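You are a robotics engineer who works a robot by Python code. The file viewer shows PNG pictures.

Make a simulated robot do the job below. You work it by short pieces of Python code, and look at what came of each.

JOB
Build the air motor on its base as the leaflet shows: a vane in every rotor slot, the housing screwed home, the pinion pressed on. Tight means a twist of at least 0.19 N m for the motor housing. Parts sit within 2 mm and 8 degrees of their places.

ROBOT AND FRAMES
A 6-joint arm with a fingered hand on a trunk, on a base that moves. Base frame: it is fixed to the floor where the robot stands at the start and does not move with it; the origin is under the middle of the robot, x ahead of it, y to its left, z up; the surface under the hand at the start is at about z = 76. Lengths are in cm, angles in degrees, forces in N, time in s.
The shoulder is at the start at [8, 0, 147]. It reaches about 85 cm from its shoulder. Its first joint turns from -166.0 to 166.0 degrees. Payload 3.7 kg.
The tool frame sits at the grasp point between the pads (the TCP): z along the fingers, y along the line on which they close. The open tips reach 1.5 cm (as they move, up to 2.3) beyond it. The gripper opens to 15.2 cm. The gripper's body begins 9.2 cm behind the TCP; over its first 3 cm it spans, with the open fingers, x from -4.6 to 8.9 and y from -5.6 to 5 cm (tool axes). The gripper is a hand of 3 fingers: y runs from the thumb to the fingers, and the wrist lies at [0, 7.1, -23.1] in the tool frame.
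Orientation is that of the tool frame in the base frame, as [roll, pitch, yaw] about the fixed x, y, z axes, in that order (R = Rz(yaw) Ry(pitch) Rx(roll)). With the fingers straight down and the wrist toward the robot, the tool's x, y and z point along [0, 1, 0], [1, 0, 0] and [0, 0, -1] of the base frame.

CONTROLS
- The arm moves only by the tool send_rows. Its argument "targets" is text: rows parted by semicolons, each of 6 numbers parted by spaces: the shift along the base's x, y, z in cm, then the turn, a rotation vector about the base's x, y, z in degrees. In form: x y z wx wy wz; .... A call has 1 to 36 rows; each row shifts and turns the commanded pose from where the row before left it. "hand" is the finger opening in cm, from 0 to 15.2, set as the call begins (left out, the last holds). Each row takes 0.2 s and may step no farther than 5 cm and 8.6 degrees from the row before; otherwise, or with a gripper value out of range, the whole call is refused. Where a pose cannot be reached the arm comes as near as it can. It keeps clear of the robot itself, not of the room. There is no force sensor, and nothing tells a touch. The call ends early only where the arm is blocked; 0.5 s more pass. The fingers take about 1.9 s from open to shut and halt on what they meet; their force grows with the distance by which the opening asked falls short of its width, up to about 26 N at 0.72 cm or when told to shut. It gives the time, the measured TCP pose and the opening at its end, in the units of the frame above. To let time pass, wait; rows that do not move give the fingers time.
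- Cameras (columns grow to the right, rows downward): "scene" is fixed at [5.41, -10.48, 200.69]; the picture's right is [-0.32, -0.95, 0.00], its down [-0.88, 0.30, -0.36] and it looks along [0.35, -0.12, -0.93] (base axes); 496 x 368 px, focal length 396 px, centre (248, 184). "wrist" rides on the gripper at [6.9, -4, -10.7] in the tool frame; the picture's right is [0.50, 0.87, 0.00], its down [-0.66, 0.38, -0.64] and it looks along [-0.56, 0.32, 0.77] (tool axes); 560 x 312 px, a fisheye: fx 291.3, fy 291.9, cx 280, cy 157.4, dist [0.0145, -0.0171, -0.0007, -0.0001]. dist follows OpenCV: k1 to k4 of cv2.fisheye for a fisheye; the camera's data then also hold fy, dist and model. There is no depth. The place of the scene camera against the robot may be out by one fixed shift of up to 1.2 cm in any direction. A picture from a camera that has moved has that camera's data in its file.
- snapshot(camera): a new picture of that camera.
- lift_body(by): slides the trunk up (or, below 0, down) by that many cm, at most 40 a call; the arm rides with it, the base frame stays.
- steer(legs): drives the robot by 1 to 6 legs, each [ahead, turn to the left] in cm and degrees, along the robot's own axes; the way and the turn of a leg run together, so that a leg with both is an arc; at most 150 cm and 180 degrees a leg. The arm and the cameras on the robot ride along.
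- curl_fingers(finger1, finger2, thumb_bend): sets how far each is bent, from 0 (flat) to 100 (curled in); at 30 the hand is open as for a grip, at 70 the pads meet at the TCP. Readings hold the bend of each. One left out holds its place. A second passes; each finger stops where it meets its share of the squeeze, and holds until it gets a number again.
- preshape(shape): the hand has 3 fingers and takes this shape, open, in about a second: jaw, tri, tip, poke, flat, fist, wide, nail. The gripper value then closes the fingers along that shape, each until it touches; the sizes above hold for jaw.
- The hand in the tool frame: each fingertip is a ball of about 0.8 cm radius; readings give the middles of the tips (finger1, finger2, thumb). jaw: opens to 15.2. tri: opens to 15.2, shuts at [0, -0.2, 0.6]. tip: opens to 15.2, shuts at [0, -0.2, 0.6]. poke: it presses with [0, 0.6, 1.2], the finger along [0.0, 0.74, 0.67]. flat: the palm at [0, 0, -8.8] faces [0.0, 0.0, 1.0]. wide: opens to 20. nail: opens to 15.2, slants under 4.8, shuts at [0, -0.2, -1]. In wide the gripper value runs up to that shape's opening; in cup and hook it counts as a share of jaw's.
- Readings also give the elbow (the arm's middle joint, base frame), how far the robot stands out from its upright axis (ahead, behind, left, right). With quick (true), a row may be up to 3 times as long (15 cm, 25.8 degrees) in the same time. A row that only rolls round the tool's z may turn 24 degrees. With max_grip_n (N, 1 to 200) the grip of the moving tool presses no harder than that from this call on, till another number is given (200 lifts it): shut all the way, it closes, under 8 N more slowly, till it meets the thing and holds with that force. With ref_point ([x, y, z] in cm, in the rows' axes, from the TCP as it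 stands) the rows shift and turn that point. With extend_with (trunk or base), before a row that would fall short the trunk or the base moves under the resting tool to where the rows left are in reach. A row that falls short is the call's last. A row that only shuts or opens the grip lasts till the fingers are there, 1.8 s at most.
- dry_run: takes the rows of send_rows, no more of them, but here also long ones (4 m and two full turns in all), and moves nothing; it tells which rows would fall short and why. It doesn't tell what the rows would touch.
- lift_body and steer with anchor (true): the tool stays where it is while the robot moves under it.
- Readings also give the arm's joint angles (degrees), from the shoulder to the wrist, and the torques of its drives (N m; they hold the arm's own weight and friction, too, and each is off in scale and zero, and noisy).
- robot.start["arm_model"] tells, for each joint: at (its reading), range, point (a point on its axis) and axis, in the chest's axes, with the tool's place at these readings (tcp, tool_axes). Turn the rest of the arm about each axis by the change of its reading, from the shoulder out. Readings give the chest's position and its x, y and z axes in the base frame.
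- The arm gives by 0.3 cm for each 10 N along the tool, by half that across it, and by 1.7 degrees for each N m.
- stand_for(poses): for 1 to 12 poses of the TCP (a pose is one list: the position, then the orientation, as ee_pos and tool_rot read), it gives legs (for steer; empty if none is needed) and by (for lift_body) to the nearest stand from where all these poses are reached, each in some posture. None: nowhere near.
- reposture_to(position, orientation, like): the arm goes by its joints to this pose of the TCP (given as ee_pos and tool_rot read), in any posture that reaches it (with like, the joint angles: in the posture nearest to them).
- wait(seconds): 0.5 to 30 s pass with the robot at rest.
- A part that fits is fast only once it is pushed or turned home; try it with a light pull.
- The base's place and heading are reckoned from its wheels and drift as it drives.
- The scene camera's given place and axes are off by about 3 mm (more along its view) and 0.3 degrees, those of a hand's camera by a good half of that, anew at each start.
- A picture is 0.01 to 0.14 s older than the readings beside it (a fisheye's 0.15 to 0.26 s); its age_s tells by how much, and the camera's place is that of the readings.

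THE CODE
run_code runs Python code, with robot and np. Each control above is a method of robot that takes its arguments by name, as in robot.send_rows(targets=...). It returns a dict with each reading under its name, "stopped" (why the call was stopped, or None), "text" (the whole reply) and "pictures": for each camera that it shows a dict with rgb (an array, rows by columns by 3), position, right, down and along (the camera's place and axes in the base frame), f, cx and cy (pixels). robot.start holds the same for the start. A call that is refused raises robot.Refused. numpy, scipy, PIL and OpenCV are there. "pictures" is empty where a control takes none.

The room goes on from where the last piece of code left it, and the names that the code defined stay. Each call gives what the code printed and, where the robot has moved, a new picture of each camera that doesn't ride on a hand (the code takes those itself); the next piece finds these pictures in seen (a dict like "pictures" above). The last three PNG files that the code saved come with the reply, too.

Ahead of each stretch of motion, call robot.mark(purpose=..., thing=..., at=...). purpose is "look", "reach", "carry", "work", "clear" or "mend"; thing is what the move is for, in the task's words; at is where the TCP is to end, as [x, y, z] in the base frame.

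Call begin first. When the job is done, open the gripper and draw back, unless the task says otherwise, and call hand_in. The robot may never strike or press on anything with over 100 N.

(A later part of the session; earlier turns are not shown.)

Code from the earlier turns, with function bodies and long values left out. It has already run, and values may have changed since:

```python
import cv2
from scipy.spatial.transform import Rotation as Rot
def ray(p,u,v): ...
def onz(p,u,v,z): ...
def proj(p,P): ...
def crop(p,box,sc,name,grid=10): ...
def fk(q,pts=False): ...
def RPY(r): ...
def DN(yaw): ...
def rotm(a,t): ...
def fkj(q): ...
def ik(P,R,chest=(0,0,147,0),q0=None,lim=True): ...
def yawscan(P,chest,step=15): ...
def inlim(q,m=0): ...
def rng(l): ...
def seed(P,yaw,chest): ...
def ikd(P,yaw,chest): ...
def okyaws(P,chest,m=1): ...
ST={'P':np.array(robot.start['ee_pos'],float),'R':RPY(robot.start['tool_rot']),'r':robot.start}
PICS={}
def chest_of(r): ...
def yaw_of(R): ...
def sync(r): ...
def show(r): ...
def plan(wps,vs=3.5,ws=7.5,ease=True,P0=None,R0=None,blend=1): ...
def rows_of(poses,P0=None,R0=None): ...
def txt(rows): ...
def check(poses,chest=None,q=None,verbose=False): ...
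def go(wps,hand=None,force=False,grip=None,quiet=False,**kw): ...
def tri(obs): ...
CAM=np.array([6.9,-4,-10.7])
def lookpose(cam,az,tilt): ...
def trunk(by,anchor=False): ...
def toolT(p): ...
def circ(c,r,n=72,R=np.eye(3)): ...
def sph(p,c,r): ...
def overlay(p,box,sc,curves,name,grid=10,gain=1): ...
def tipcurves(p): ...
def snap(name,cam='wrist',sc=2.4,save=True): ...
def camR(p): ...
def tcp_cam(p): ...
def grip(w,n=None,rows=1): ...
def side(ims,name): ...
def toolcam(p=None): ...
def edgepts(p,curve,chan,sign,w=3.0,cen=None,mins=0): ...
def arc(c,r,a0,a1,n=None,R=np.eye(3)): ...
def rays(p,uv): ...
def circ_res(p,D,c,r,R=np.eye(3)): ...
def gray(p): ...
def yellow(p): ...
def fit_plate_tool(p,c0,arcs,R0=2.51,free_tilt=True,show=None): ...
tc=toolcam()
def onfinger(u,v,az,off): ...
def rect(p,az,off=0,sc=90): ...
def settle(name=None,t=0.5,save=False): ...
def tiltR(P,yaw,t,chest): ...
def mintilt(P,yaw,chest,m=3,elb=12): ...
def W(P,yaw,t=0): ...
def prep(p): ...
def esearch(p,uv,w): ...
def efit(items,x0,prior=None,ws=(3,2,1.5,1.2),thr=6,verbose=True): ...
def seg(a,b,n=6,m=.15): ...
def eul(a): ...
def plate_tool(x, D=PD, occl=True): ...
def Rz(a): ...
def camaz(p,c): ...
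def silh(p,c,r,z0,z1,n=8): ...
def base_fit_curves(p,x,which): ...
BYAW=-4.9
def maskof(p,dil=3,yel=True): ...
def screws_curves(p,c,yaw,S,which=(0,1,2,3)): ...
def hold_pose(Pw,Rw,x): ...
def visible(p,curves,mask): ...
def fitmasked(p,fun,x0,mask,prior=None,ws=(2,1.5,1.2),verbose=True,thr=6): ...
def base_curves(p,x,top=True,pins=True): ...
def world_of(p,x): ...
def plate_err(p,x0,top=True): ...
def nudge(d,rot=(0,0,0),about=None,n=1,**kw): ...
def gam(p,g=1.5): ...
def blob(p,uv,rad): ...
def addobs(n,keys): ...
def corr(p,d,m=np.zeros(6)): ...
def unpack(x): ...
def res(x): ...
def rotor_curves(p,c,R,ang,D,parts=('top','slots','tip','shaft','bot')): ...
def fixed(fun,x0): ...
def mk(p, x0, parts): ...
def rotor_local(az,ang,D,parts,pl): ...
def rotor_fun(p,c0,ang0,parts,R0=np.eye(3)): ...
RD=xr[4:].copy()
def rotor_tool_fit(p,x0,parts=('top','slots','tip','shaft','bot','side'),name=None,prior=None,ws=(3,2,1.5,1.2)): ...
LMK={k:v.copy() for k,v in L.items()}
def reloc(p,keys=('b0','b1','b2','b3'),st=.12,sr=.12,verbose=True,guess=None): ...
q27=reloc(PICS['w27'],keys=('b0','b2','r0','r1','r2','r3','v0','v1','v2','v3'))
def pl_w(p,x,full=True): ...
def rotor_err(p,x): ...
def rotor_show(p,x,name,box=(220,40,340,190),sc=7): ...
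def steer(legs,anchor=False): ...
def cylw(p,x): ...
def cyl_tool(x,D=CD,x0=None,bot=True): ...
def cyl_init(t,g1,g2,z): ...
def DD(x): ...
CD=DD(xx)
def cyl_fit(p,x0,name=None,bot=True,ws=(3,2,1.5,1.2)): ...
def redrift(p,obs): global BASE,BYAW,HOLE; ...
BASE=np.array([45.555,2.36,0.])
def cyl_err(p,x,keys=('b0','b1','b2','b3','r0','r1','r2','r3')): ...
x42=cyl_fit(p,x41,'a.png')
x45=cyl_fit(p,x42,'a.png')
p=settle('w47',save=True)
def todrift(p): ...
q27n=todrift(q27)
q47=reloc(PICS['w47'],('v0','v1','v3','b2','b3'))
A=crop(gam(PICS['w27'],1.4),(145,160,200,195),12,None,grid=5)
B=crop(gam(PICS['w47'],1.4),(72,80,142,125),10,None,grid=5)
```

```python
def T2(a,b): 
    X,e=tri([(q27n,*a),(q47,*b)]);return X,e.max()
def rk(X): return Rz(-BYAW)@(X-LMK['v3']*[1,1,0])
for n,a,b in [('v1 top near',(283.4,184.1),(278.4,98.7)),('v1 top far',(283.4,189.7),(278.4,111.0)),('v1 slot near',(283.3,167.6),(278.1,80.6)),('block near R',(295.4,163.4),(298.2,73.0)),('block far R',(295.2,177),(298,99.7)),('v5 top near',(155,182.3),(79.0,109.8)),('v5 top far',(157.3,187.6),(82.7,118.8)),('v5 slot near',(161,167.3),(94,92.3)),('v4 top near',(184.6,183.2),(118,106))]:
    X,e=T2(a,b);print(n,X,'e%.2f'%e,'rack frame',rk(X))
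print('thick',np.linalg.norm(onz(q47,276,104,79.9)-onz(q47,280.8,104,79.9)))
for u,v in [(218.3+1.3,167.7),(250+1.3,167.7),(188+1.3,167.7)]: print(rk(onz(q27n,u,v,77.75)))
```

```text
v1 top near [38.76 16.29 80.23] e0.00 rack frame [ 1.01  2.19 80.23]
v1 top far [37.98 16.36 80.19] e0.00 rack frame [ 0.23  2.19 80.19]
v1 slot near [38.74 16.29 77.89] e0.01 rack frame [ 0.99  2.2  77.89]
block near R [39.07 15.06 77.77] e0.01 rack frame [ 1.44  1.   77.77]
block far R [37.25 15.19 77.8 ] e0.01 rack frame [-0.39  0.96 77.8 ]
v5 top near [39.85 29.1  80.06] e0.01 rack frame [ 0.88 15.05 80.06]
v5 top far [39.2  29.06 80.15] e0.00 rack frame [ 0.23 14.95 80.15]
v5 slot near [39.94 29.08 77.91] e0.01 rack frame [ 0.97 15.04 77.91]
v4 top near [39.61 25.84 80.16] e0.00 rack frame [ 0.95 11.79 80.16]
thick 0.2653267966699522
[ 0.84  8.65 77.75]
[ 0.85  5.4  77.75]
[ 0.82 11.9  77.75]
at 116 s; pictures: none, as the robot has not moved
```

```python
def curl(f1=None,f2=None,th=None):
    a={k:v for k,v in dict(finger1=f1,finger2=f2,thumb_bend=th).items() if v is not None}
    r=robot.curl_fingers(**a);ST['r']=r;show(r);print('  bend',r['bend']);return r
def rackpt(x,y,z): return LMK['v3']*[1,1,0]+Rz(BYAW)@[x,y,0]+[0,0,z]
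VK=('v0','v1','v2','v3','b2','b3','r2','r3')
r=curl(65,57,65)
off=tcp_cam(q47)[0]-ST['P'];print(off)
tgt=rackpt(.18,2.19,80.35)-off
r=go([(tgt,BYAW-30)],vs=1.0)
p=settle('w48');q=reloc(p,VK);print(rk(tcp_cam(q)[0]))
def vane_w(k,x=0.605):
    c=rackpt(x,2.19+3.21*k,80.17);Z=Rz(BYAW)
    return [np.array([c+Z@[a*.375,b*.125,0] for a,b in[(1,1),(1,-1),(-1,-1),(-1,1),(1,1)]])]+[np.array([c+Z@[.375,b*.125,0],c+Z@[.375,b*.125,-2.37]]) for b in(1,-1)]
overlay(q,(220,60,340,170),9,vane_w(0)+tipcurves(p)[:0],'a.png',gain=1.4)
```

```text
t 117.1 pos [38.4, 15.87, 83.48] rot [179.8, -0.1, -35.7] w 1.71 stop None 
  q [-110.2, 10.1, 0.0, 102.5, 21.3, -78.7, 148.5] tq [0.34, 9.28, 0.85, 5.25, 0.32, 0.55, 0.08] 
  tips [[1.66, 0.99, 0.57], [-3.03, 1.69, 0.55], [-0.03, -1.81, 0.64]] chest [1.56, 5.92, 132.72] [1.66, 5.87, -89.8]
  bend [64.0, 56.0, 65.0]
[-0.12  0.23  0.08]
check True rows 4 margin 24.3 qend [-110.84    8.55    0.     97.4    21.87  -72.26  146.12]
t 118.3 pos [38.1, 16.11, 80.36] rot [179.7, 0.0, -35.7] w 1.66 stop None 
  q [-110.7, 8.8, 0.0, 97.6, 21.6, -72.9, 146.6] tq [0.08, 8.41, 0.87, 5.53, 0.34, 0.65, 0.08] 
  tips [[1.59, 0.82, 0.63], [-3.03, 1.69, 0.55], [-0.03, -1.81, 0.64]] chest [1.56, 5.92, 132.72] [1.66, 5.87, -89.8]
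  cmd [38.05 16.13 80.27] err [ 0.05 -0.02  0.09] rot err [-0.24  0.17 -0.25]
t 118.8 pos [38.09, 16.12, 80.37] rot [179.8, -0.1, -35.7] w 1.66 stop None 
  q [-110.7, 8.8, 0.0, 97.7, 21.6, -72.8, 146.6] tq [0.23, 8.67, 0.93, 5.48, 0.32, 0.57, 0.07] 
  tips [[1.59, 0.82, 0.63], [-3.03, 1.69, 0.55], [-0.03, -1.81, 0.64]] chest [1.56, 5.92, 132.72] [1.66, 5.87, -89.8]
  tcp by cam [37.93 16.15 80.45]
reloc ['v0', 'v1', 'v2', 'b3'] [ 0.03  0.33 -0.05 -0.29 -0.07 -0.19] res px [-0.23  0.24 -0.13 -0.74  1.25 -0.18  0.07  0.82]
[ 0.22  2.28 80.39]
at 119 s; pictures: scene, a.png
```

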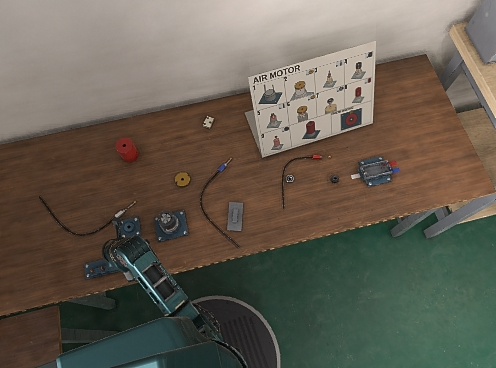

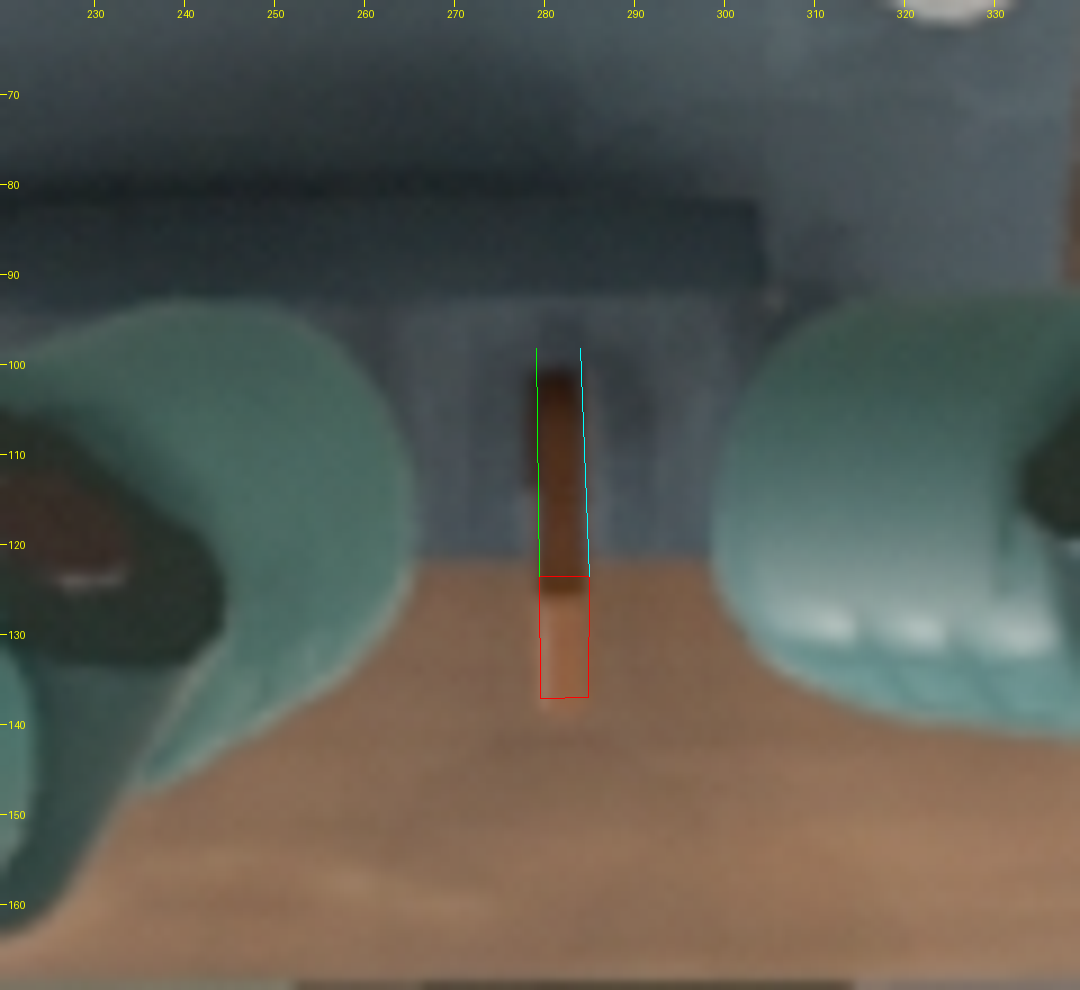

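```python
EB=np.array([np.cos(np.radians(-30)),np.sin(np.radians(-30)),0]);EL=np.array([-EB[1],EB[0],0])
def rl(u,v,z):
    X=onz(tc,u,v,z);return np.array([X@EB,X@EL])
print('near top',rl(282,125.6,.23),'far top',rl(282,139.3,.23),'slot near',rl(281,100.5,2.55))
for b in(60,): print('tip pinch pixel',proj(tc,EB*.45+[0,0,.6]))
```

```text
near top [0.64 0.07] far top [-0.12  0.08] slot near [0.65 0.04]
tip pinch pixel [[280.37 124.67]]
at 119 s; pictures: none, as the robot has not moved
```

```python
r=nudge(Rz(BYAW)@[-.2,0,0],grip=10)
r=curl(71,None,71)
p=settle('w49');A=crop(gam(p,1.4),(235,60,325,170),7,None,grid=5)
robot.mark(purpose='carry',thing='vane',at=[46.6,2.6,88.3])
r=nudge([0,0,2.2],n=4)
p=settle('w50');B=crop(gam(p,1.4),(235,60,325,170),7,None,grid=5);side([A,B],'a.png')
```

```text
check True rows 1 margin 25.7 qend [-110.98    8.25    0.     97.79   21.78  -72.3   146.29]
t 119.4 pos [37.85, 16.19, 80.4] rot [179.8, -0.1, -35.7] w 1.66 stop None 
  q [-111.0, 8.4, 0.0, 98.1, 21.4, -72.8, 146.8] tq [-0.22, 8.57, 0.81, 5.67, 0.26, 0.62, 0.12] 
  tips [[1.59, 0.82, 0.63], [-3.03, 1.69, 0.55], [-0.03, -1.81, 0.64]] chest [1.55, 5.92, 132.72] [1.66, 5.87, -89.8]
  cmd [37.85 16.15 80.27] err [-0.    0.04  0.13] rot err [-0.22  0.04 -0.25]
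t 120.6 pos [37.86, 16.2, 80.4] rot [179.8, -0.1, -35.7] w 0.11 stop None 
  q [-111.0, 8.5, 0.0, 98.1, 21.4, -72.8, 146.9] tq [0.14, 8.86, 0.73, 5.14, 0.31, 0.59, 0.07] 
  tips [[1.04, 0.59, 0.69], [-3.03, 1.69, 0.55], [-0.05, -0.66, 0.51]] chest [1.56, 5.92, 132.72] [1.66, 5.87, -89.8]
  bend [68.0, 56.0, 70.0]
t 121.1 pos [37.87, 16.19, 80.41] rot [179.8, -0.1, -35.7] w 0.03 stop None 
  q [-111.0, 8.5, 0.0, 98.1, 21.4, -72.8, 146.9] tq [0.18, 8.8, 0.84, 5.27, 0.39, 0.58, 0.06] 
  tips [[0.91, 0.57, 0.66], [-3.03, 1.69, 0.55], [-0.05, -0.66, 0.51]] chest [1.56, 5.91, 132.72] [1.66, 5.87, -89.8]
  tcp by cam [37.75 16.23 80.34]
check True rows 4 margin 23.9 qend [-111.      8.94    0.    101.73   21.3   -76.6   148.07]
t 122.2 pos [37.78, 16.18, 82.63] rot [179.8, -0.1, -35.7] w 0.05 stop None 
  q [-110.9, 9.1, 0.0, 102.1, 21.0, -77.1, 148.6] tq [0.02, 9.46, 0.77, 5.23, 0.25, 0.5, 0.12] 
  tips [[0.91, 0.57, 0.66], [-3.03, 1.69, 0.55], [-0.05, -0.66, 0.51]] chest [1.55, 5.91, 132.72] [1.66, 5.87, -89.8]
  cmd [37.85 16.15 82.47] err [-0.07  0.03  0.16] rot err [-0.22  0.04 -0.25]
t 122.7 pos [37.77, 16.19, 82.61] rot [179.8, -0.1, -35.7] w 0.05 stop None 
  q [-111.0, 9.2, 0.0, 102.0, 21.0, -77.1, 148.6] tq [0.27, 9.16, 0.79, 5.21, 0.33, 0.58, 0.08] 
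  tips [[0.91, 0.57, 0.66], [-3.03, 1.69, 0.55], [-0.05, -0.66, 0.51]] chest [1.56, 5.91, 132.72] [1.66, 5.87, -89.8]
  tcp by cam [37.74 16.16 82.59]
at 123 s; pictures: scene, a.png
```

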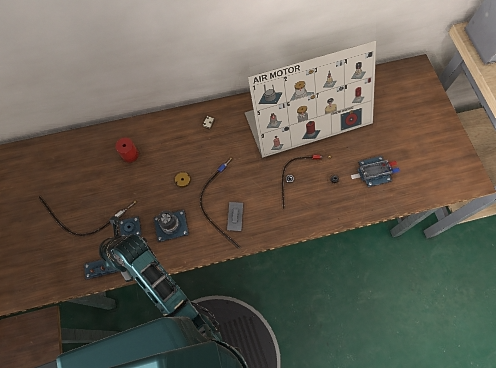

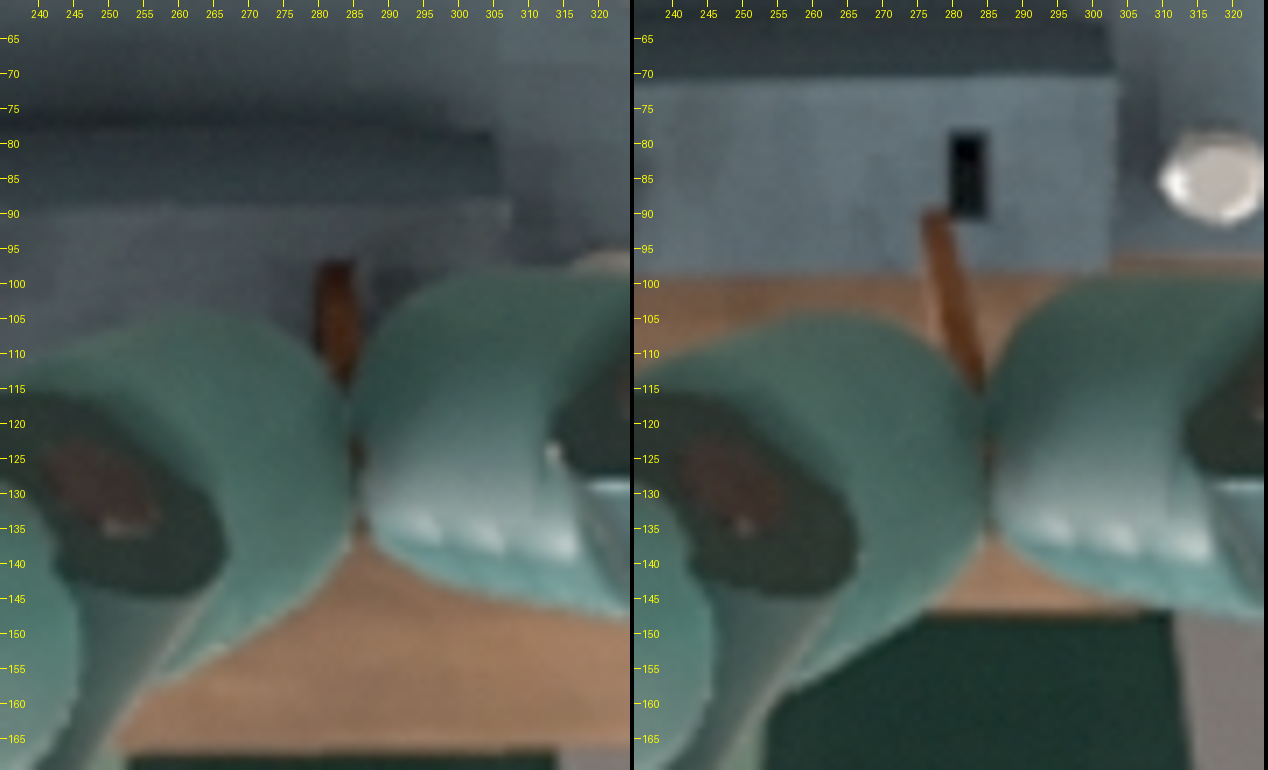

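```python
p=PICS['w50']
crop(gam(p,1.4),(265,80,300,145),18,'a.png',grid=5)
print('bottom pixel if upright',proj(tc,EB*.85+[0,0,3.53]),'top',proj(tc,EB*.85+[0,0,.23]),proj(tc,EB*.1+[0,0,.23]))
def motor_curves(q,x,ang0,c0):
    f=rotor_fun(q,c0,ang0,('top','slots','tip','shaft'))
    return f(np.array(x[:3]),np.eye(3),x[3],RD)
def rotor_world(p,ang0,name=None,keys=('b0','b1','b2','b3','r0','r1','r2','r3'),mask=None):
    q=reloc(p,keys);c0=np.array([*BASE[:2],84.72])
    x,g=fitmasked(q,lambda x:motor_curves(q,x,ang0,c0),[*c0,ang0],maskof(p,2,False) if mask is None else mask,prior=[.2,.2,.05,10],ws=(2,1.5,1.2,1),thr=5)
    print('rotor rel. base',x[:3]-BASE,'slot',x[3])
    if name:
        c=proj(q,c0)[0].astype(int);overlay(q,(c[0]-55,max(c[1]-45,0),c[0]+55,c[1]+60),8,g(x),name,gain=1.3)
    return q,x
q,x=rotor_world(PICS['w45'],-94.3)
q,x=rotor_world(PICS['w46'],-94.3,'b.png')
```

```text
bottom pixel if upright [[280.3   88.64]] top [[280.38 121.81]] [[280.38 135.43]]
reloc ['b0', 'b1', 'r0', 'r1', 'r3'] [-0.03  0.13 -0.11  0.08 -0.04 -0.08] res px [ 0.49 -0.   -0.26  0.19 -0.23  0.25 -0.3  -0.7   0.65 -0.1 ]
fit [46.174, 2.789, 84.923, -94.006] 
  sd [0.012, 0.004, 0.015, 0.202] rms 0.32 n 105
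rotor rel. base [ 0.07 -0.05 84.92] slot -94.00640103683894
reloc ['b0', 'b3', 'r0', 'r1', 'r2', 'r3'] [-0.08  0.02 -0.22  0.03 -0.01  0.08] res px [ 0.06  0.14 -0.08 -0.12 -0.17  0.43  0.1  -0.25  0.25 -0.05 -0.11 -0.  ]
fit [46.151, 2.803, 84.85, -94.179] 
  sd [0.016, 0.005, 0.033, 0.224] rms 0.28 n 108
rotor rel. base [ 0.05 -0.03 84.85] slot -94.17897821250942
at 123 s; pictures: a.png, b.png
```

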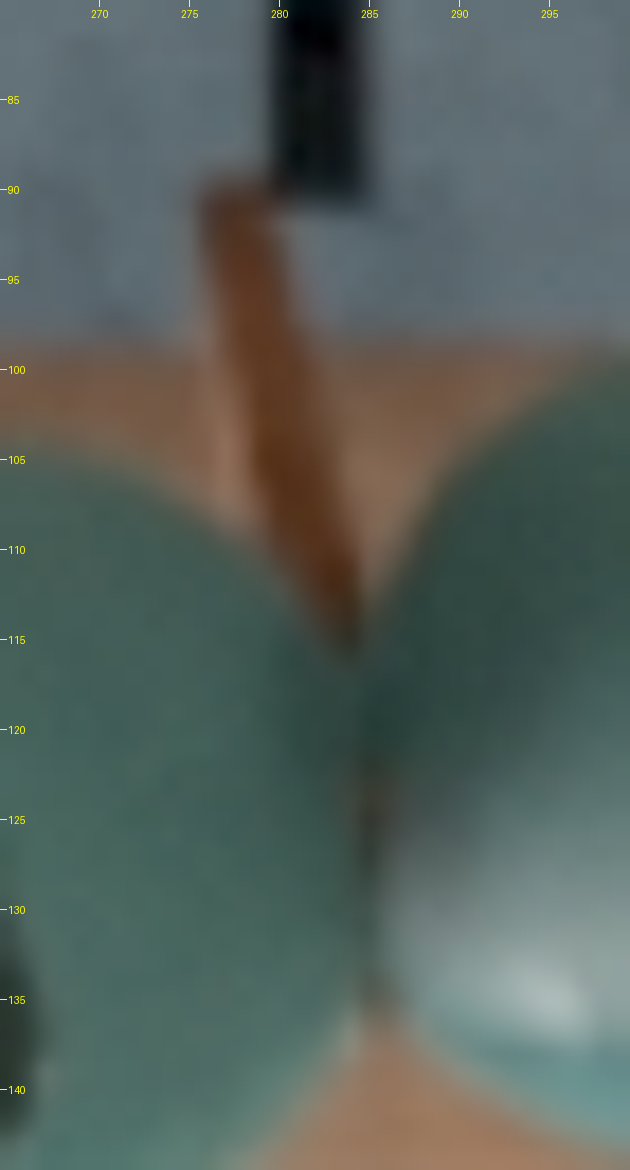

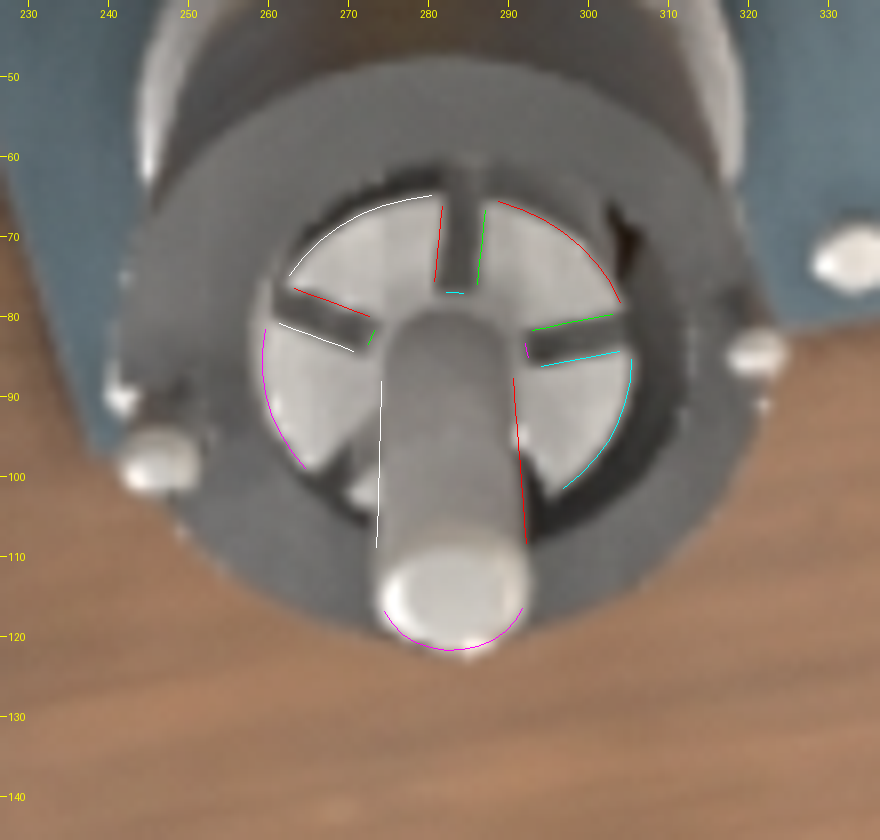

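```python
VW,VT,VL=.75,.25,3.3
def vane_frame(bot_uv,top_uv,yaw,zt=.23):
    T=onz(tc,*top_uv,zt);d=ray(tc,*bot_uv)
    # point on the ray at distance VL from T
    b=d@(CAM-T);c=(CAM-T)@(CAM-T)-VL**2;B=CAM+d*(-b+np.sqrt(b*b-c))
    ez=(B-T)/VL;er=Rz(yaw)@EB;er=er-ez*(er@ez);er/=np.linalg.norm(er);el=np.cross(ez,er)
    return B-er*VW/2,np.stack([er,el,ez],-1)
def vane_curves(c,R):
    P=lambda a,b,h:c+R@[a*VW/2,b*VT/2,-h]
    return [np.array([P(1,1,0),P(1,-1,0),P(-1,-1,0),P(-1,1,0),P(1,1,0)]),np.array([P(1,1,0),P(1,1,VL),P(1,-1,VL),P(1,-1,0)]),np.array([P(1,1,VL),P(-1,1,VL),P(-1,-1,VL),P(1,-1,VL)])]
vc,vR=vane_frame((277.9,89.4),(285.3,122),-4)
print(vc,vR,'radial',vc@EB,'lat',vc@EL,'swing',np.degrees(np.arcsin(vR[:,2]@EB)),'lean',np.degrees(np.arcsin(vR[:,2]@EL)))
ROT=np.array([*(BASE[:2]+[.05,-.04]),84.85])
def vane_pose(vc,vR,alpha,rad,z,lat=0):
    Rw=DN(alpha);R=Rw@vR.T;Pw=np.array([*ROT[:2],z])+Rz(alpha)@[rad,lat,0];return Pw-R@vc,R
P,R=vane_pose(vc,vR,-22.1,1.17,86.0);print(P,Rot.from_matrix(R).as_euler('xyz',degrees=True))
r=go([(ST['P']+[0,0,3],ST['R']),((43,12,91.5),-42),(P+[0,1,3.3],R),(P+[0,0,2.5],R),(P-[0,0,.1],R)],vs=2.5)
p=settle('w51')
crop(gam(p,1.3),(235,45,330,150),10,'a.png',grid=5)
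```

```text
[ 0.33 -0.31  3.51] [[ 0.83  0.56 -0.06]
 [-0.56  0.82 -0.09]
 [ 0.    0.11  0.99]] radial 0.4371273837586893 lat -0.10349782996636635 swing -0.4663206114190063 lean -6.078253308599728
[46.94  2.8  89.5 ] [174.96  -3.44 -55.95]
check True rows 12 margin 16.8 qend [-94.4   22.42   0.    98.46  13.82 -88.34 153.11]
t 125.6 pos [46.96, 2.83, 89.37] rot [174.8, -3.7, -56.1] w 0.05 stop None 
  q [-94.5, 22.6, 0.0, 98.7, 13.4, -88.7, 153.2] tq [-0.02, 11.99, 0.81, 5.35, 0.12, 0.66, 0.07] 
  tips [[0.91, 0.57, 0.66], [-3.03, 1.69, 0.55], [-0.05, -0.66, 0.51]] chest [1.58, 5.9, 132.66] [1.66, 5.87, -89.8]
  cmd [46.94  2.8  89.4 ] err [ 0.02  0.03 -0.03] rot err [-0.31 -0.01 -0.16]
t 126.1 pos [46.95, 2.84, 89.4] rot [174.8, -3.8, -55.9] w 0.05 stop None 
  q [-94.5, 22.5, 0.0, 98.8, 13.4, -88.6, 153.2] tq [0.4, 11.88, 0.71, 5.1, 0.18, 0.58, 0.06] 
  tips [[0.91, 0.57, 0.66], [-3.03, 1.69, 0.55], [-0.05, -0.66, 0.51]] chest [1.57, 5.9, 132.66] [1.66, 5.87, -89.8]
  tcp by cam [46.91  2.79 89.47]
at 126 s; pictures: scene, a.png
```

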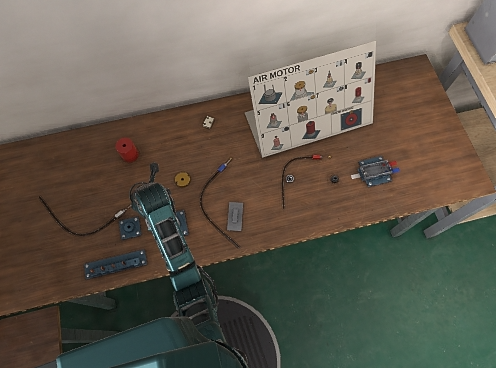

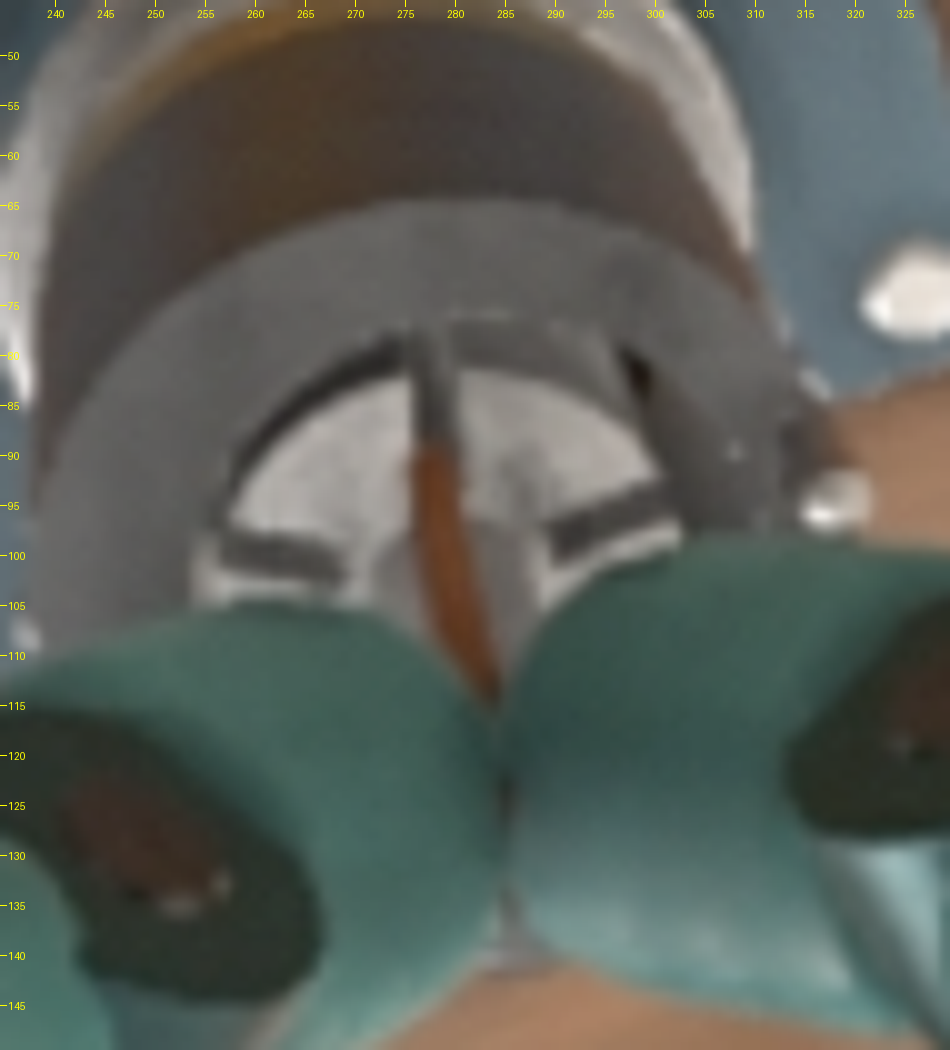

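```python
def redmask(p,dil=2):
    a=p['rgb'].astype(float);m=(a[...,0]>a[...,2]*1.45+4)&(a[...,0]>a[...,1]*1.3)
    return cv2.dilate(m.astype(np.uint8),np.ones((2*dil+1,2*dil+1),np.uint8))>0
def top_fun(p,ang0):
    c0=ROT.copy();f=rotor_fun(p,c0,ang0,('top','slots'));az=camaz(p,c0)
    def g(x):
        c=np.array(x[:3]);cc=c+[x[4],x[5],0.02]
        C=f(c,np.eye(3),x[3],RD)
        C.append(arc(cc,2.51,az-62,az+55,30));C.append(arc(cc+Rz(BYAW)@[0,-CD['e'],0],CD['B'],az-75,az+10,20))
        return C
    return g
def slot_err(p,ang0,vc,vR,name=None,box=(245,55,320,140),sc=12):
    g=top_fun(p,ang0);m=maskof(p,2,False)|redmask(p,1)
    x,gg=fitmasked(p,g,[*ROT,ang0,-.05,.04],m,prior=[.3,.3,.04,6,.05,.05],ws=(3,2,1.5,1.2,1),thr=5)
    P,R=tcp_cam(p);B=P+R@vc;Rv=R@vR;yv=yaw_of(Rv);al=x[3]+72*np.round((yv-x[3])/72)
    e=Rz(-al)@(B-x[:3]);er=np.degrees(Rot.from_matrix(Rz(-al)@Rv@DN(0).T).as_rotvec())
    print('slot %.1f'%al,'vane foot: radial %.3f lateral %.3f height %.2f'%tuple(e),'rot',er)
    if name: overlay(p,box,sc,gg(x)+[c@R.T+P for c in vane_curves(vc,vR)],name,grid=5,gain=1.3)
    return al,e,er,x
al,e,er,x=slot_err(PICS['w51'],-22.1,vc,vR,'a.png')
```

```text
fit [46.157, 2.636, 84.852, -22.044, -0.011, 0.03] 
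  sd [0.013, 0.006, 0.026, 0.269, 0.006, 0.006] rms 0.24 n 97
slot -22.0 vane foot: radial 1.100 lateral 0.108 height 1.13 rot [-0.2  -0.27  0.08]
at 126 s; pictures: a.png
```

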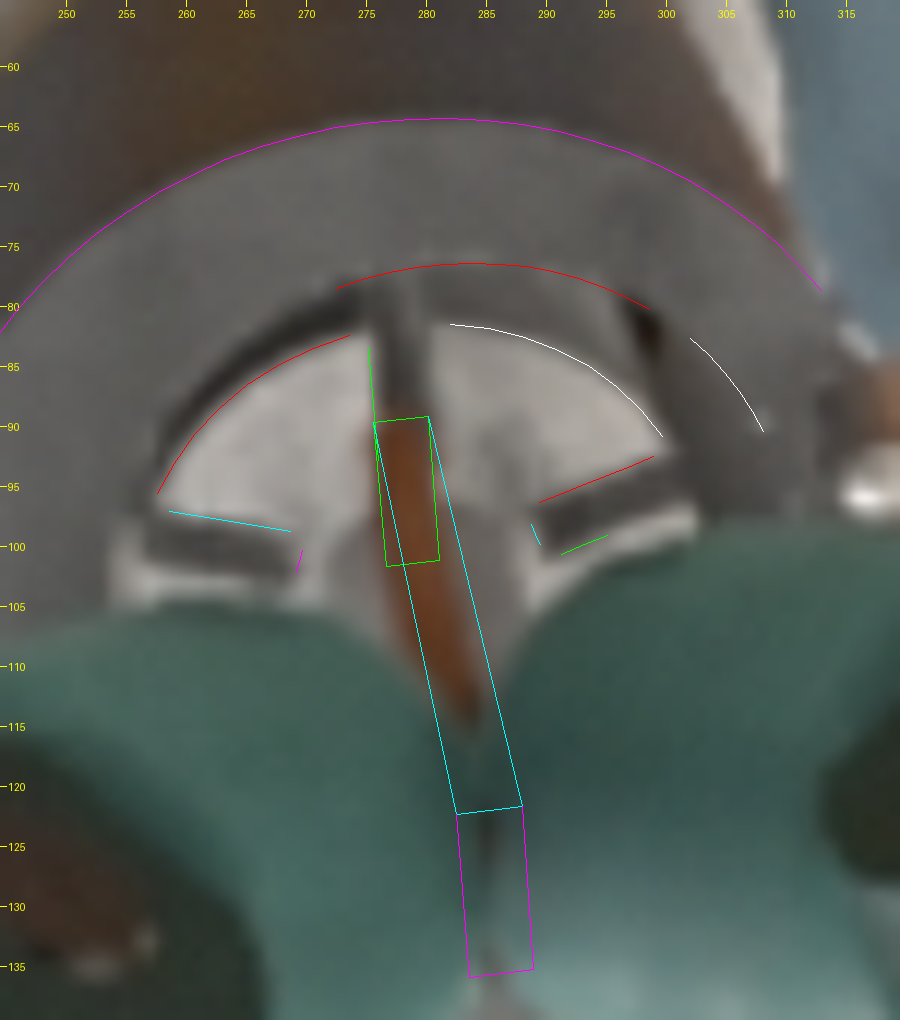

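```python
vc,vR=vane_frame((277.8,89.2),(284.7,122),-2.5)
def vane_fix(al,e,er,h,rad=1.16,n=2,gain=1.0):
    d=Rz(al)@[(rad-e[0])*gain,-e[1]*gain,h-e[2]]
    return nudge(d,rot=-(Rz(al)@er)*[.7,.7,1],about=vc,n=n)
al,e,er,x=slot_err(PICS['w51'],-22.1,vc,vR)
r=vane_fix(al,e,er,0.3)
p=settle('w52');al,e,er,x=slot_err(p,al,vc,vR,'a.png')
crop(gam(p,1.3),(258,70,298,125),18,'b.png',grid=5)
```

```text
fit [46.157, 2.636, 84.852, -22.044, -0.011, 0.03] 
  sd [0.013, 0.006, 0.026, 0.269, 0.006, 0.006] rms 0.24 n 97
slot -22.0 vane foot: radial 1.112 lateral 0.122 height 1.12 rot [-0.59 -0.44 -1.41]
check True rows 2 margin 19.8 qend [-93.71  22.01   0.    97.36  15.39 -87.36 151.24]
t 126.8 pos [46.91, 2.63, 88.55] rot [175.0, -3.0, -54.6] w 0.05 stop None 
  q [-93.7, 22.1, 0.0, 97.4, 15.1, -87.5, 151.3] tq [0.45, 12.18, 0.83, 5.14, 0.27, 0.43, -0.01] 
  tips [[0.91, 0.57, 0.66], [-3.03, 1.69, 0.55], [-0.05, -0.66, 0.51]] chest [1.57, 5.89, 132.66] [1.66, 5.87, -89.8]
  cmd [46.93  2.63 88.58] err [-0.02 -0.   -0.03] rot err [-0.11  0.09 -0.06]
t 127.3 pos [46.91, 2.63, 88.57] rot [175.0, -3.0, -54.6] w 0.05 stop None 
  q [-93.7, 22.1, 0.0, 97.4, 15.1, -87.5, 151.3] tq [0.15, 11.92, 0.84, 5.21, 0.19, 0.51, 0.06] 
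  tips [[0.91, 0.57, 0.66], [-3.03, 1.69, 0.55], [-0.05, -0.66, 0.51]] chest [1.57, 5.89, 132.66] [1.66, 5.87, -89.8]
  tcp by cam [46.76  2.69 88.54]
fit [46.009, 2.716, 84.825, -22.957, 0.005, 0.033] 
  sd [0.027, 0.012, 0.054, 0.849, 0.011, 0.013] rms 0.35 n 71
slot -23.0 vane foot: radial 1.158 lateral 0.010 height 0.21 rot [-0.21  0.02  0.81]
at 127 s; pictures: scene, a.png, b.png
```

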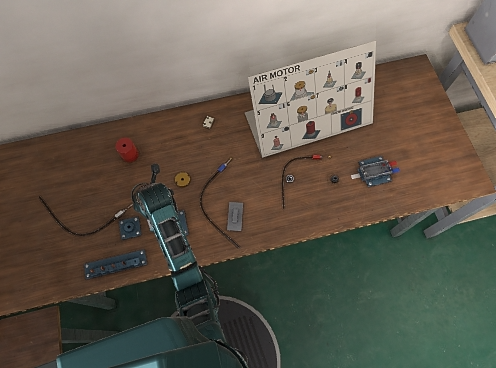

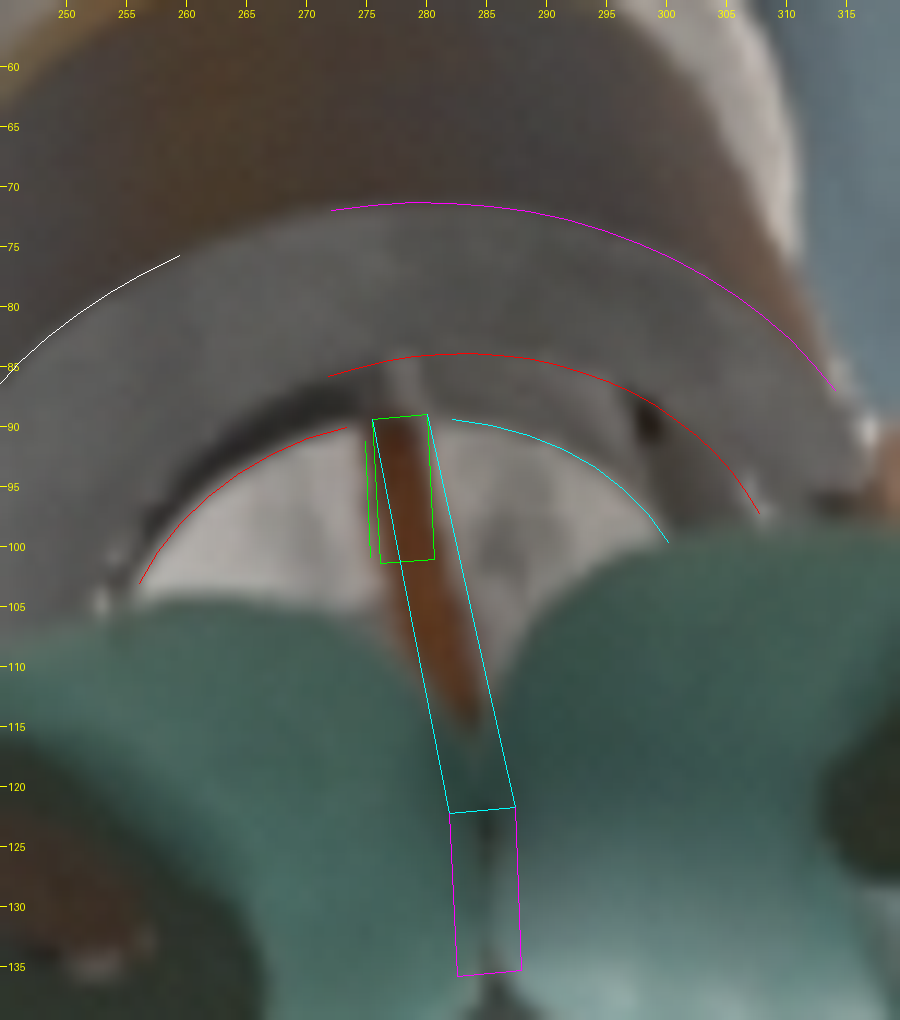

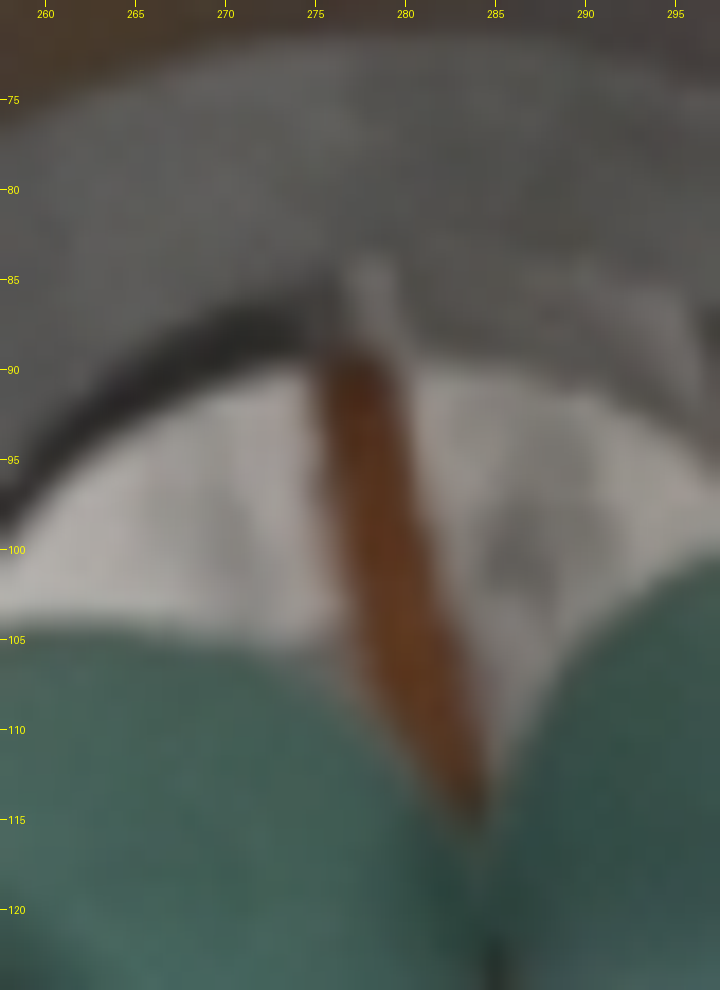

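```python
r=nudge(Rz(al)@[0,-.02,-.65],n=4)
p=settle('w53');al_,e,er,x=slot_err(p,al,vc,vR,'a.png')
side([crop(gam(PICS['w52'],1.3),(258,70,298,125),15,None,grid=5),crop(gam(p,1.3),(258,70,298,125),15,None,grid=5)],'b.png')
```

```text
check True rows 4 margin 20.8 qend [-93.7   21.6    0.    96.52  15.41 -86.16 150.9 ]
t 128.4 pos [47.0, 2.69, 87.91] rot [175.0, -3.2, -54.4] w 0.05 stop None 
  q [-93.7, 21.9, 0.0, 96.5, 15.1, -86.4, 151.0] tq [0.27, 11.59, 0.71, 5.06, 0.23, 0.63, 0.06] 
  tips [[0.91, 0.57, 0.66], [-3.03, 1.69, 0.55], [-0.05, -0.66, 0.51]] chest [1.56, 5.89, 132.66] [1.66, 5.87, -89.8]
  cmd [46.92  2.61 87.93] err [ 0.08  0.08 -0.02] rot err [-0.28 -0.03  0.14]
t 128.9 pos [46.99, 2.69, 87.91] rot [175.0, -3.2, -54.5] w 0.05 stop None 
  q [-93.7, 21.9, 0.0, 96.5, 15.1, -86.4, 151.0] tq [0.21, 11.74, 0.83, 5.13, 0.22, 0.53, 0.06] 
  tips [[0.91, 0.57, 0.66], [-3.03, 1.69, 0.55], [-0.05, -0.66, 0.51]] chest [1.56, 5.89, 132.66] [1.66, 5.87, -89.8]
  tcp by cam [46.81  2.68 88.1 ]
fit [45.956, 2.707, 84.845, -22.192, 0.002, 0.031] 
  sd [0.021, 0.016, 0.039, 0.929, 0.01, 0.016] rms 0.31 n 58
slot -22.2 vane foot: radial 1.252 lateral 0.035 height -0.25 rot [-0.21 -0.01 -0.07]
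at 129 s; pictures: scene, a.png, b.png
```

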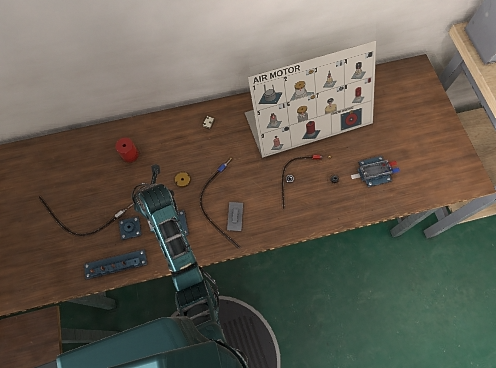

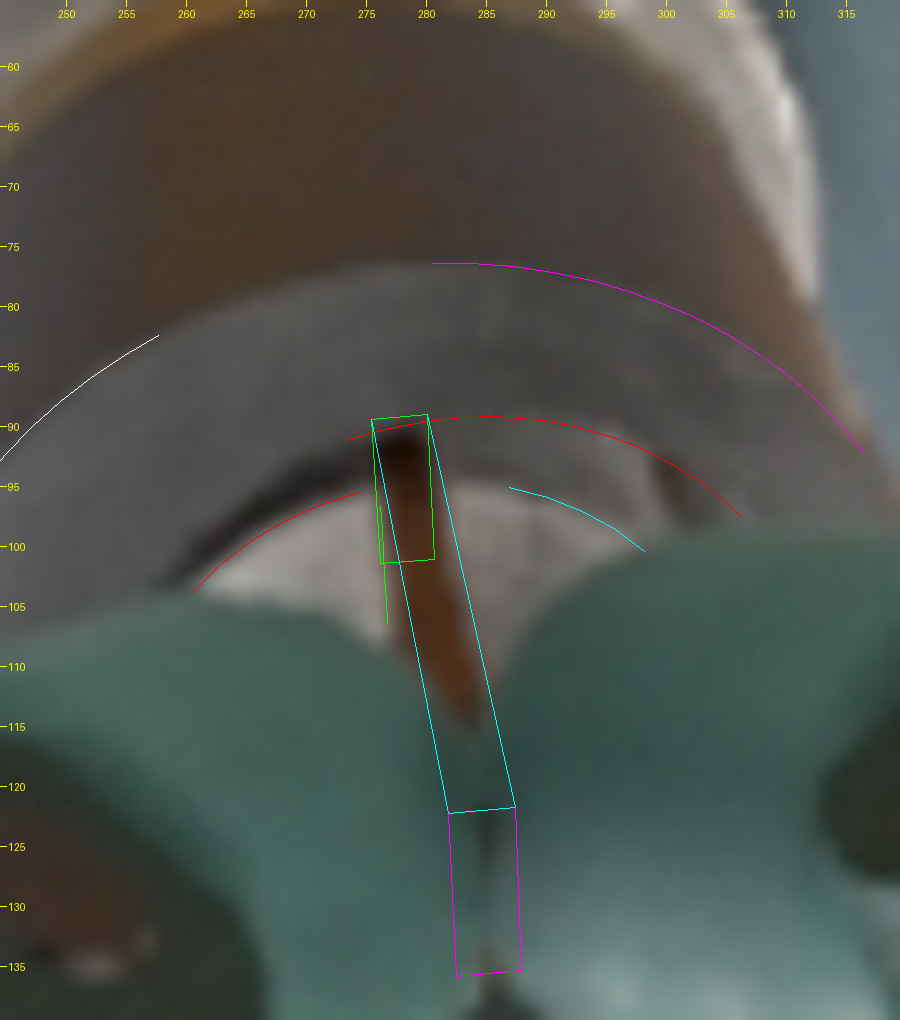

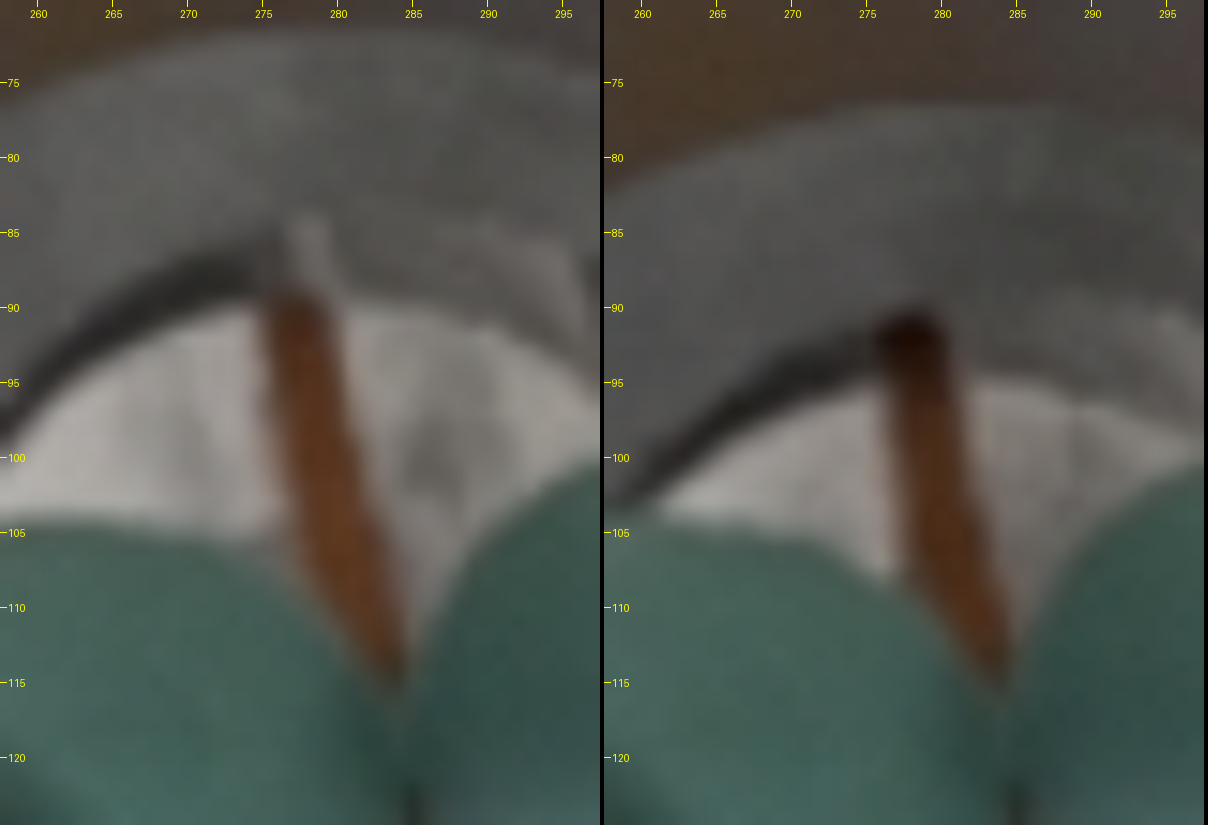

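```python
r=nudge(Rz(al)@[-.1,-.02,-1.15],n=4)
p=snap('w54',save=False);A=crop(gam(p,1.3),(240,70,320,150),8,None,grid=5)
robot.mark(purpose='clear',thing='vane',at=ST['P'].tolist())
r=curl(64,None,64)
p=settle('w55');B=crop(gam(p,1.3),(240,70,320,150),8,None,grid=5);side([A,B],'a.png')
```

```text
check True rows 4 margin 21.2 qend [-93.74  20.82   0.    95.15  15.44 -84.08 150.35]
t 130.2 pos [46.81, 2.8, 86.89] rot [175.0, -3.2, -54.5] w 0.04 stop None 
  q [-93.8, 20.9, 0.0, 95.4, 15.1, -84.4, 150.5] tq [0.11, 11.49, 0.75, 4.83, 0.19, 0.5, 0.08] 
  tips [[0.91, 0.57, 0.66], [-3.03, 1.69, 0.55], [-0.05, -0.66, 0.51]] chest [1.57, 5.89, 132.66] [1.66, 5.87, -89.8]
  cmd [46.83  2.63 86.78] err [-0.02  0.17  0.11] rot err [-0.28 -0.03  0.04]
t 131.2 pos [46.84, 2.8, 86.86] rot [175.0, -3.2, -54.5] w 1.74 stop None 
  q [-93.8, 21.0, 0.0, 95.2, 15.1, -84.3, 150.5] tq [0.34, 12.03, 0.72, 5.11, 0.21, 0.53, 0.07] 
  tips [[1.53, 0.9, 0.55], [-3.03, 1.69, 0.55], [0.05, -1.86, 0.62]] chest [1.56, 5.89, 132.66] [1.66, 5.87, -89.8]
  bend [65.0, 56.0, 64.0]
t 131.7 pos [46.84, 2.8, 86.86] rot [175.0, -3.2, -54.5] w 1.87 stop None 
  q [-93.8, 21.0, 0.0, 95.2, 15.1, -84.3, 150.5] tq [0.35, 11.8, 0.78, 5.21, 0.2, 0.56, 0.06] 
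  tips [[1.64, 1.0, 0.63], [-3.03, 1.69, 0.55], [0.05, -1.86, 0.62]] chest [1.56, 5.89, 132.66] [1.66, 5.87, -89.8]
  tcp by cam [46.73  2.65 86.8 ]
at 132 s; pictures: scene, a.png
```

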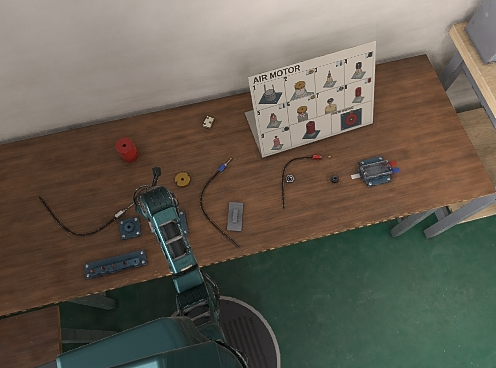

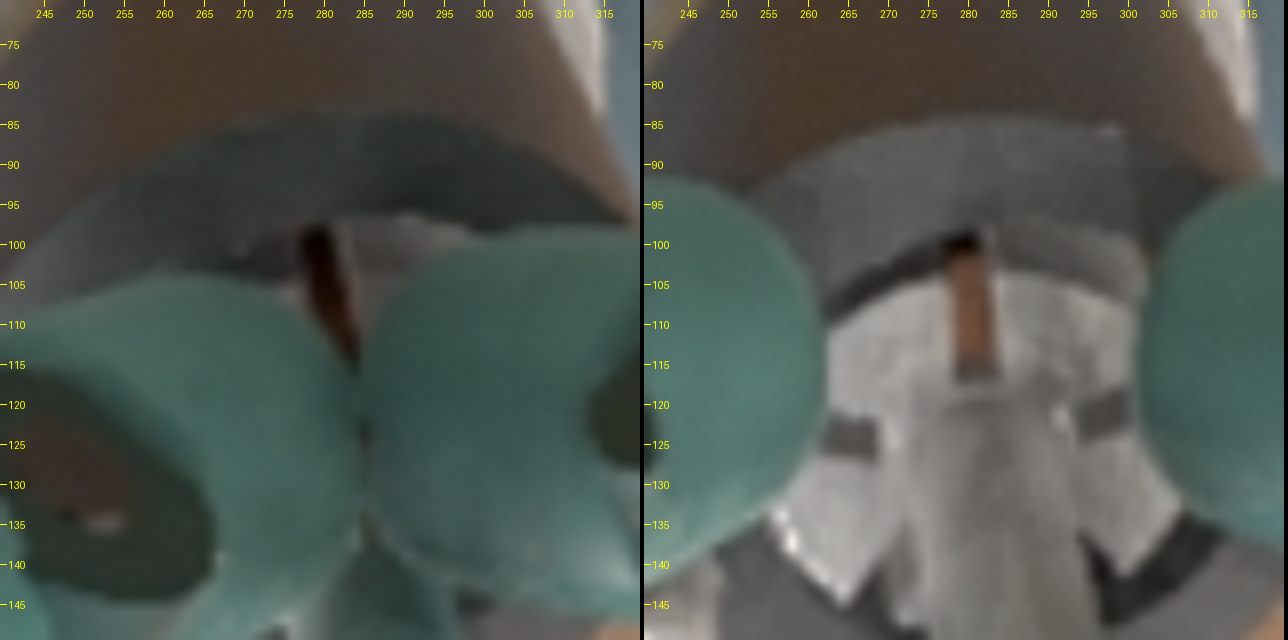

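```python
def shaft_tool(p,ang0,name=None):
    q=p;c0=ROT.copy();f=rotor_fun(q,c0,ang0,('top','slots','tip','shaft'))
    g=lambda x:f(np.array(x[:3]),np.eye(3),x[3],RD)
    x,gg=fitmasked(q,g,[*c0,ang0],maskof(p,2,False),prior=[.3,.3,.05,10],ws=(4,3,2,1.5,1),thr=5)
    P,R=tcp_cam(q);print('rotor rel. TCP',x[:3]-P,'slot',x[3])
    if name: overlay(q,(230,70,330,180),8,gg(x),name,gain=1.3)
    return x[:3]-P,x[3]
robot.mark(purpose='reach',thing='rotor',at=[*ROT[:2],87.6])
r=go([((*ROT[:2],87.5),-62)],vs=1.0,hand=2.4,grip=6)
p=settle('w56');d,a=shaft_tool(p,-22.1,'a.png')
```

```text
check True rows 2 margin 14.6 qend [-92.17  17.59   0.   100.8   16.32 -81.64 157.37]
t 132.6 pos [46.16, 2.9, 87.59] rot [-179.8, 0.0, -61.8] w 2.6 stop None 
  q [-92.0, 17.7, 0.0, 101.0, 16.3, -81.9, 157.4] tq [0.64, 10.65, 0.66, 5.48, 0.33, 0.55, 0.1] 
  tips [[1.38, 0.97, 0.57], [-2.08, 1.24, 0.57], [0.05, -1.86, 0.62]] chest [1.57, 5.91, 132.66] [1.66, 5.87, -89.8]
  cmd [46.15  2.8  87.5 ] err [0.01 0.1  0.09] rot err [ 0.09 -0.18  0.2 ]
t 133.1 pos [46.14, 2.89, 87.58] rot [-179.9, 0.0, -61.8] w 2.39 stop None 
  q [-92.1, 17.7, 0.0, 101.0, 16.3, -82.0, 157.3] tq [0.32, 11.49, 0.76, 5.17, 0.21, 0.62, 0.05] 
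  tips [[1.75, 0.99, 0.62], [-1.74, 1.09, 0.62], [-0.03, -2.0, 0.6]] chest [1.55, 5.9, 132.66] [1.66, 5.87, -89.8]
  tcp by cam [45.99  2.87 87.52]
fit [46.049, 2.709, 84.86, -22.178] 
  sd [0.014, 0.009, 0.027, 0.214] rms 0.31 n 92
rotor rel. TCP [ 0.06 -0.16 -2.66] slot -22.177868673632144
at 133 s; pictures: scene, a.png
```

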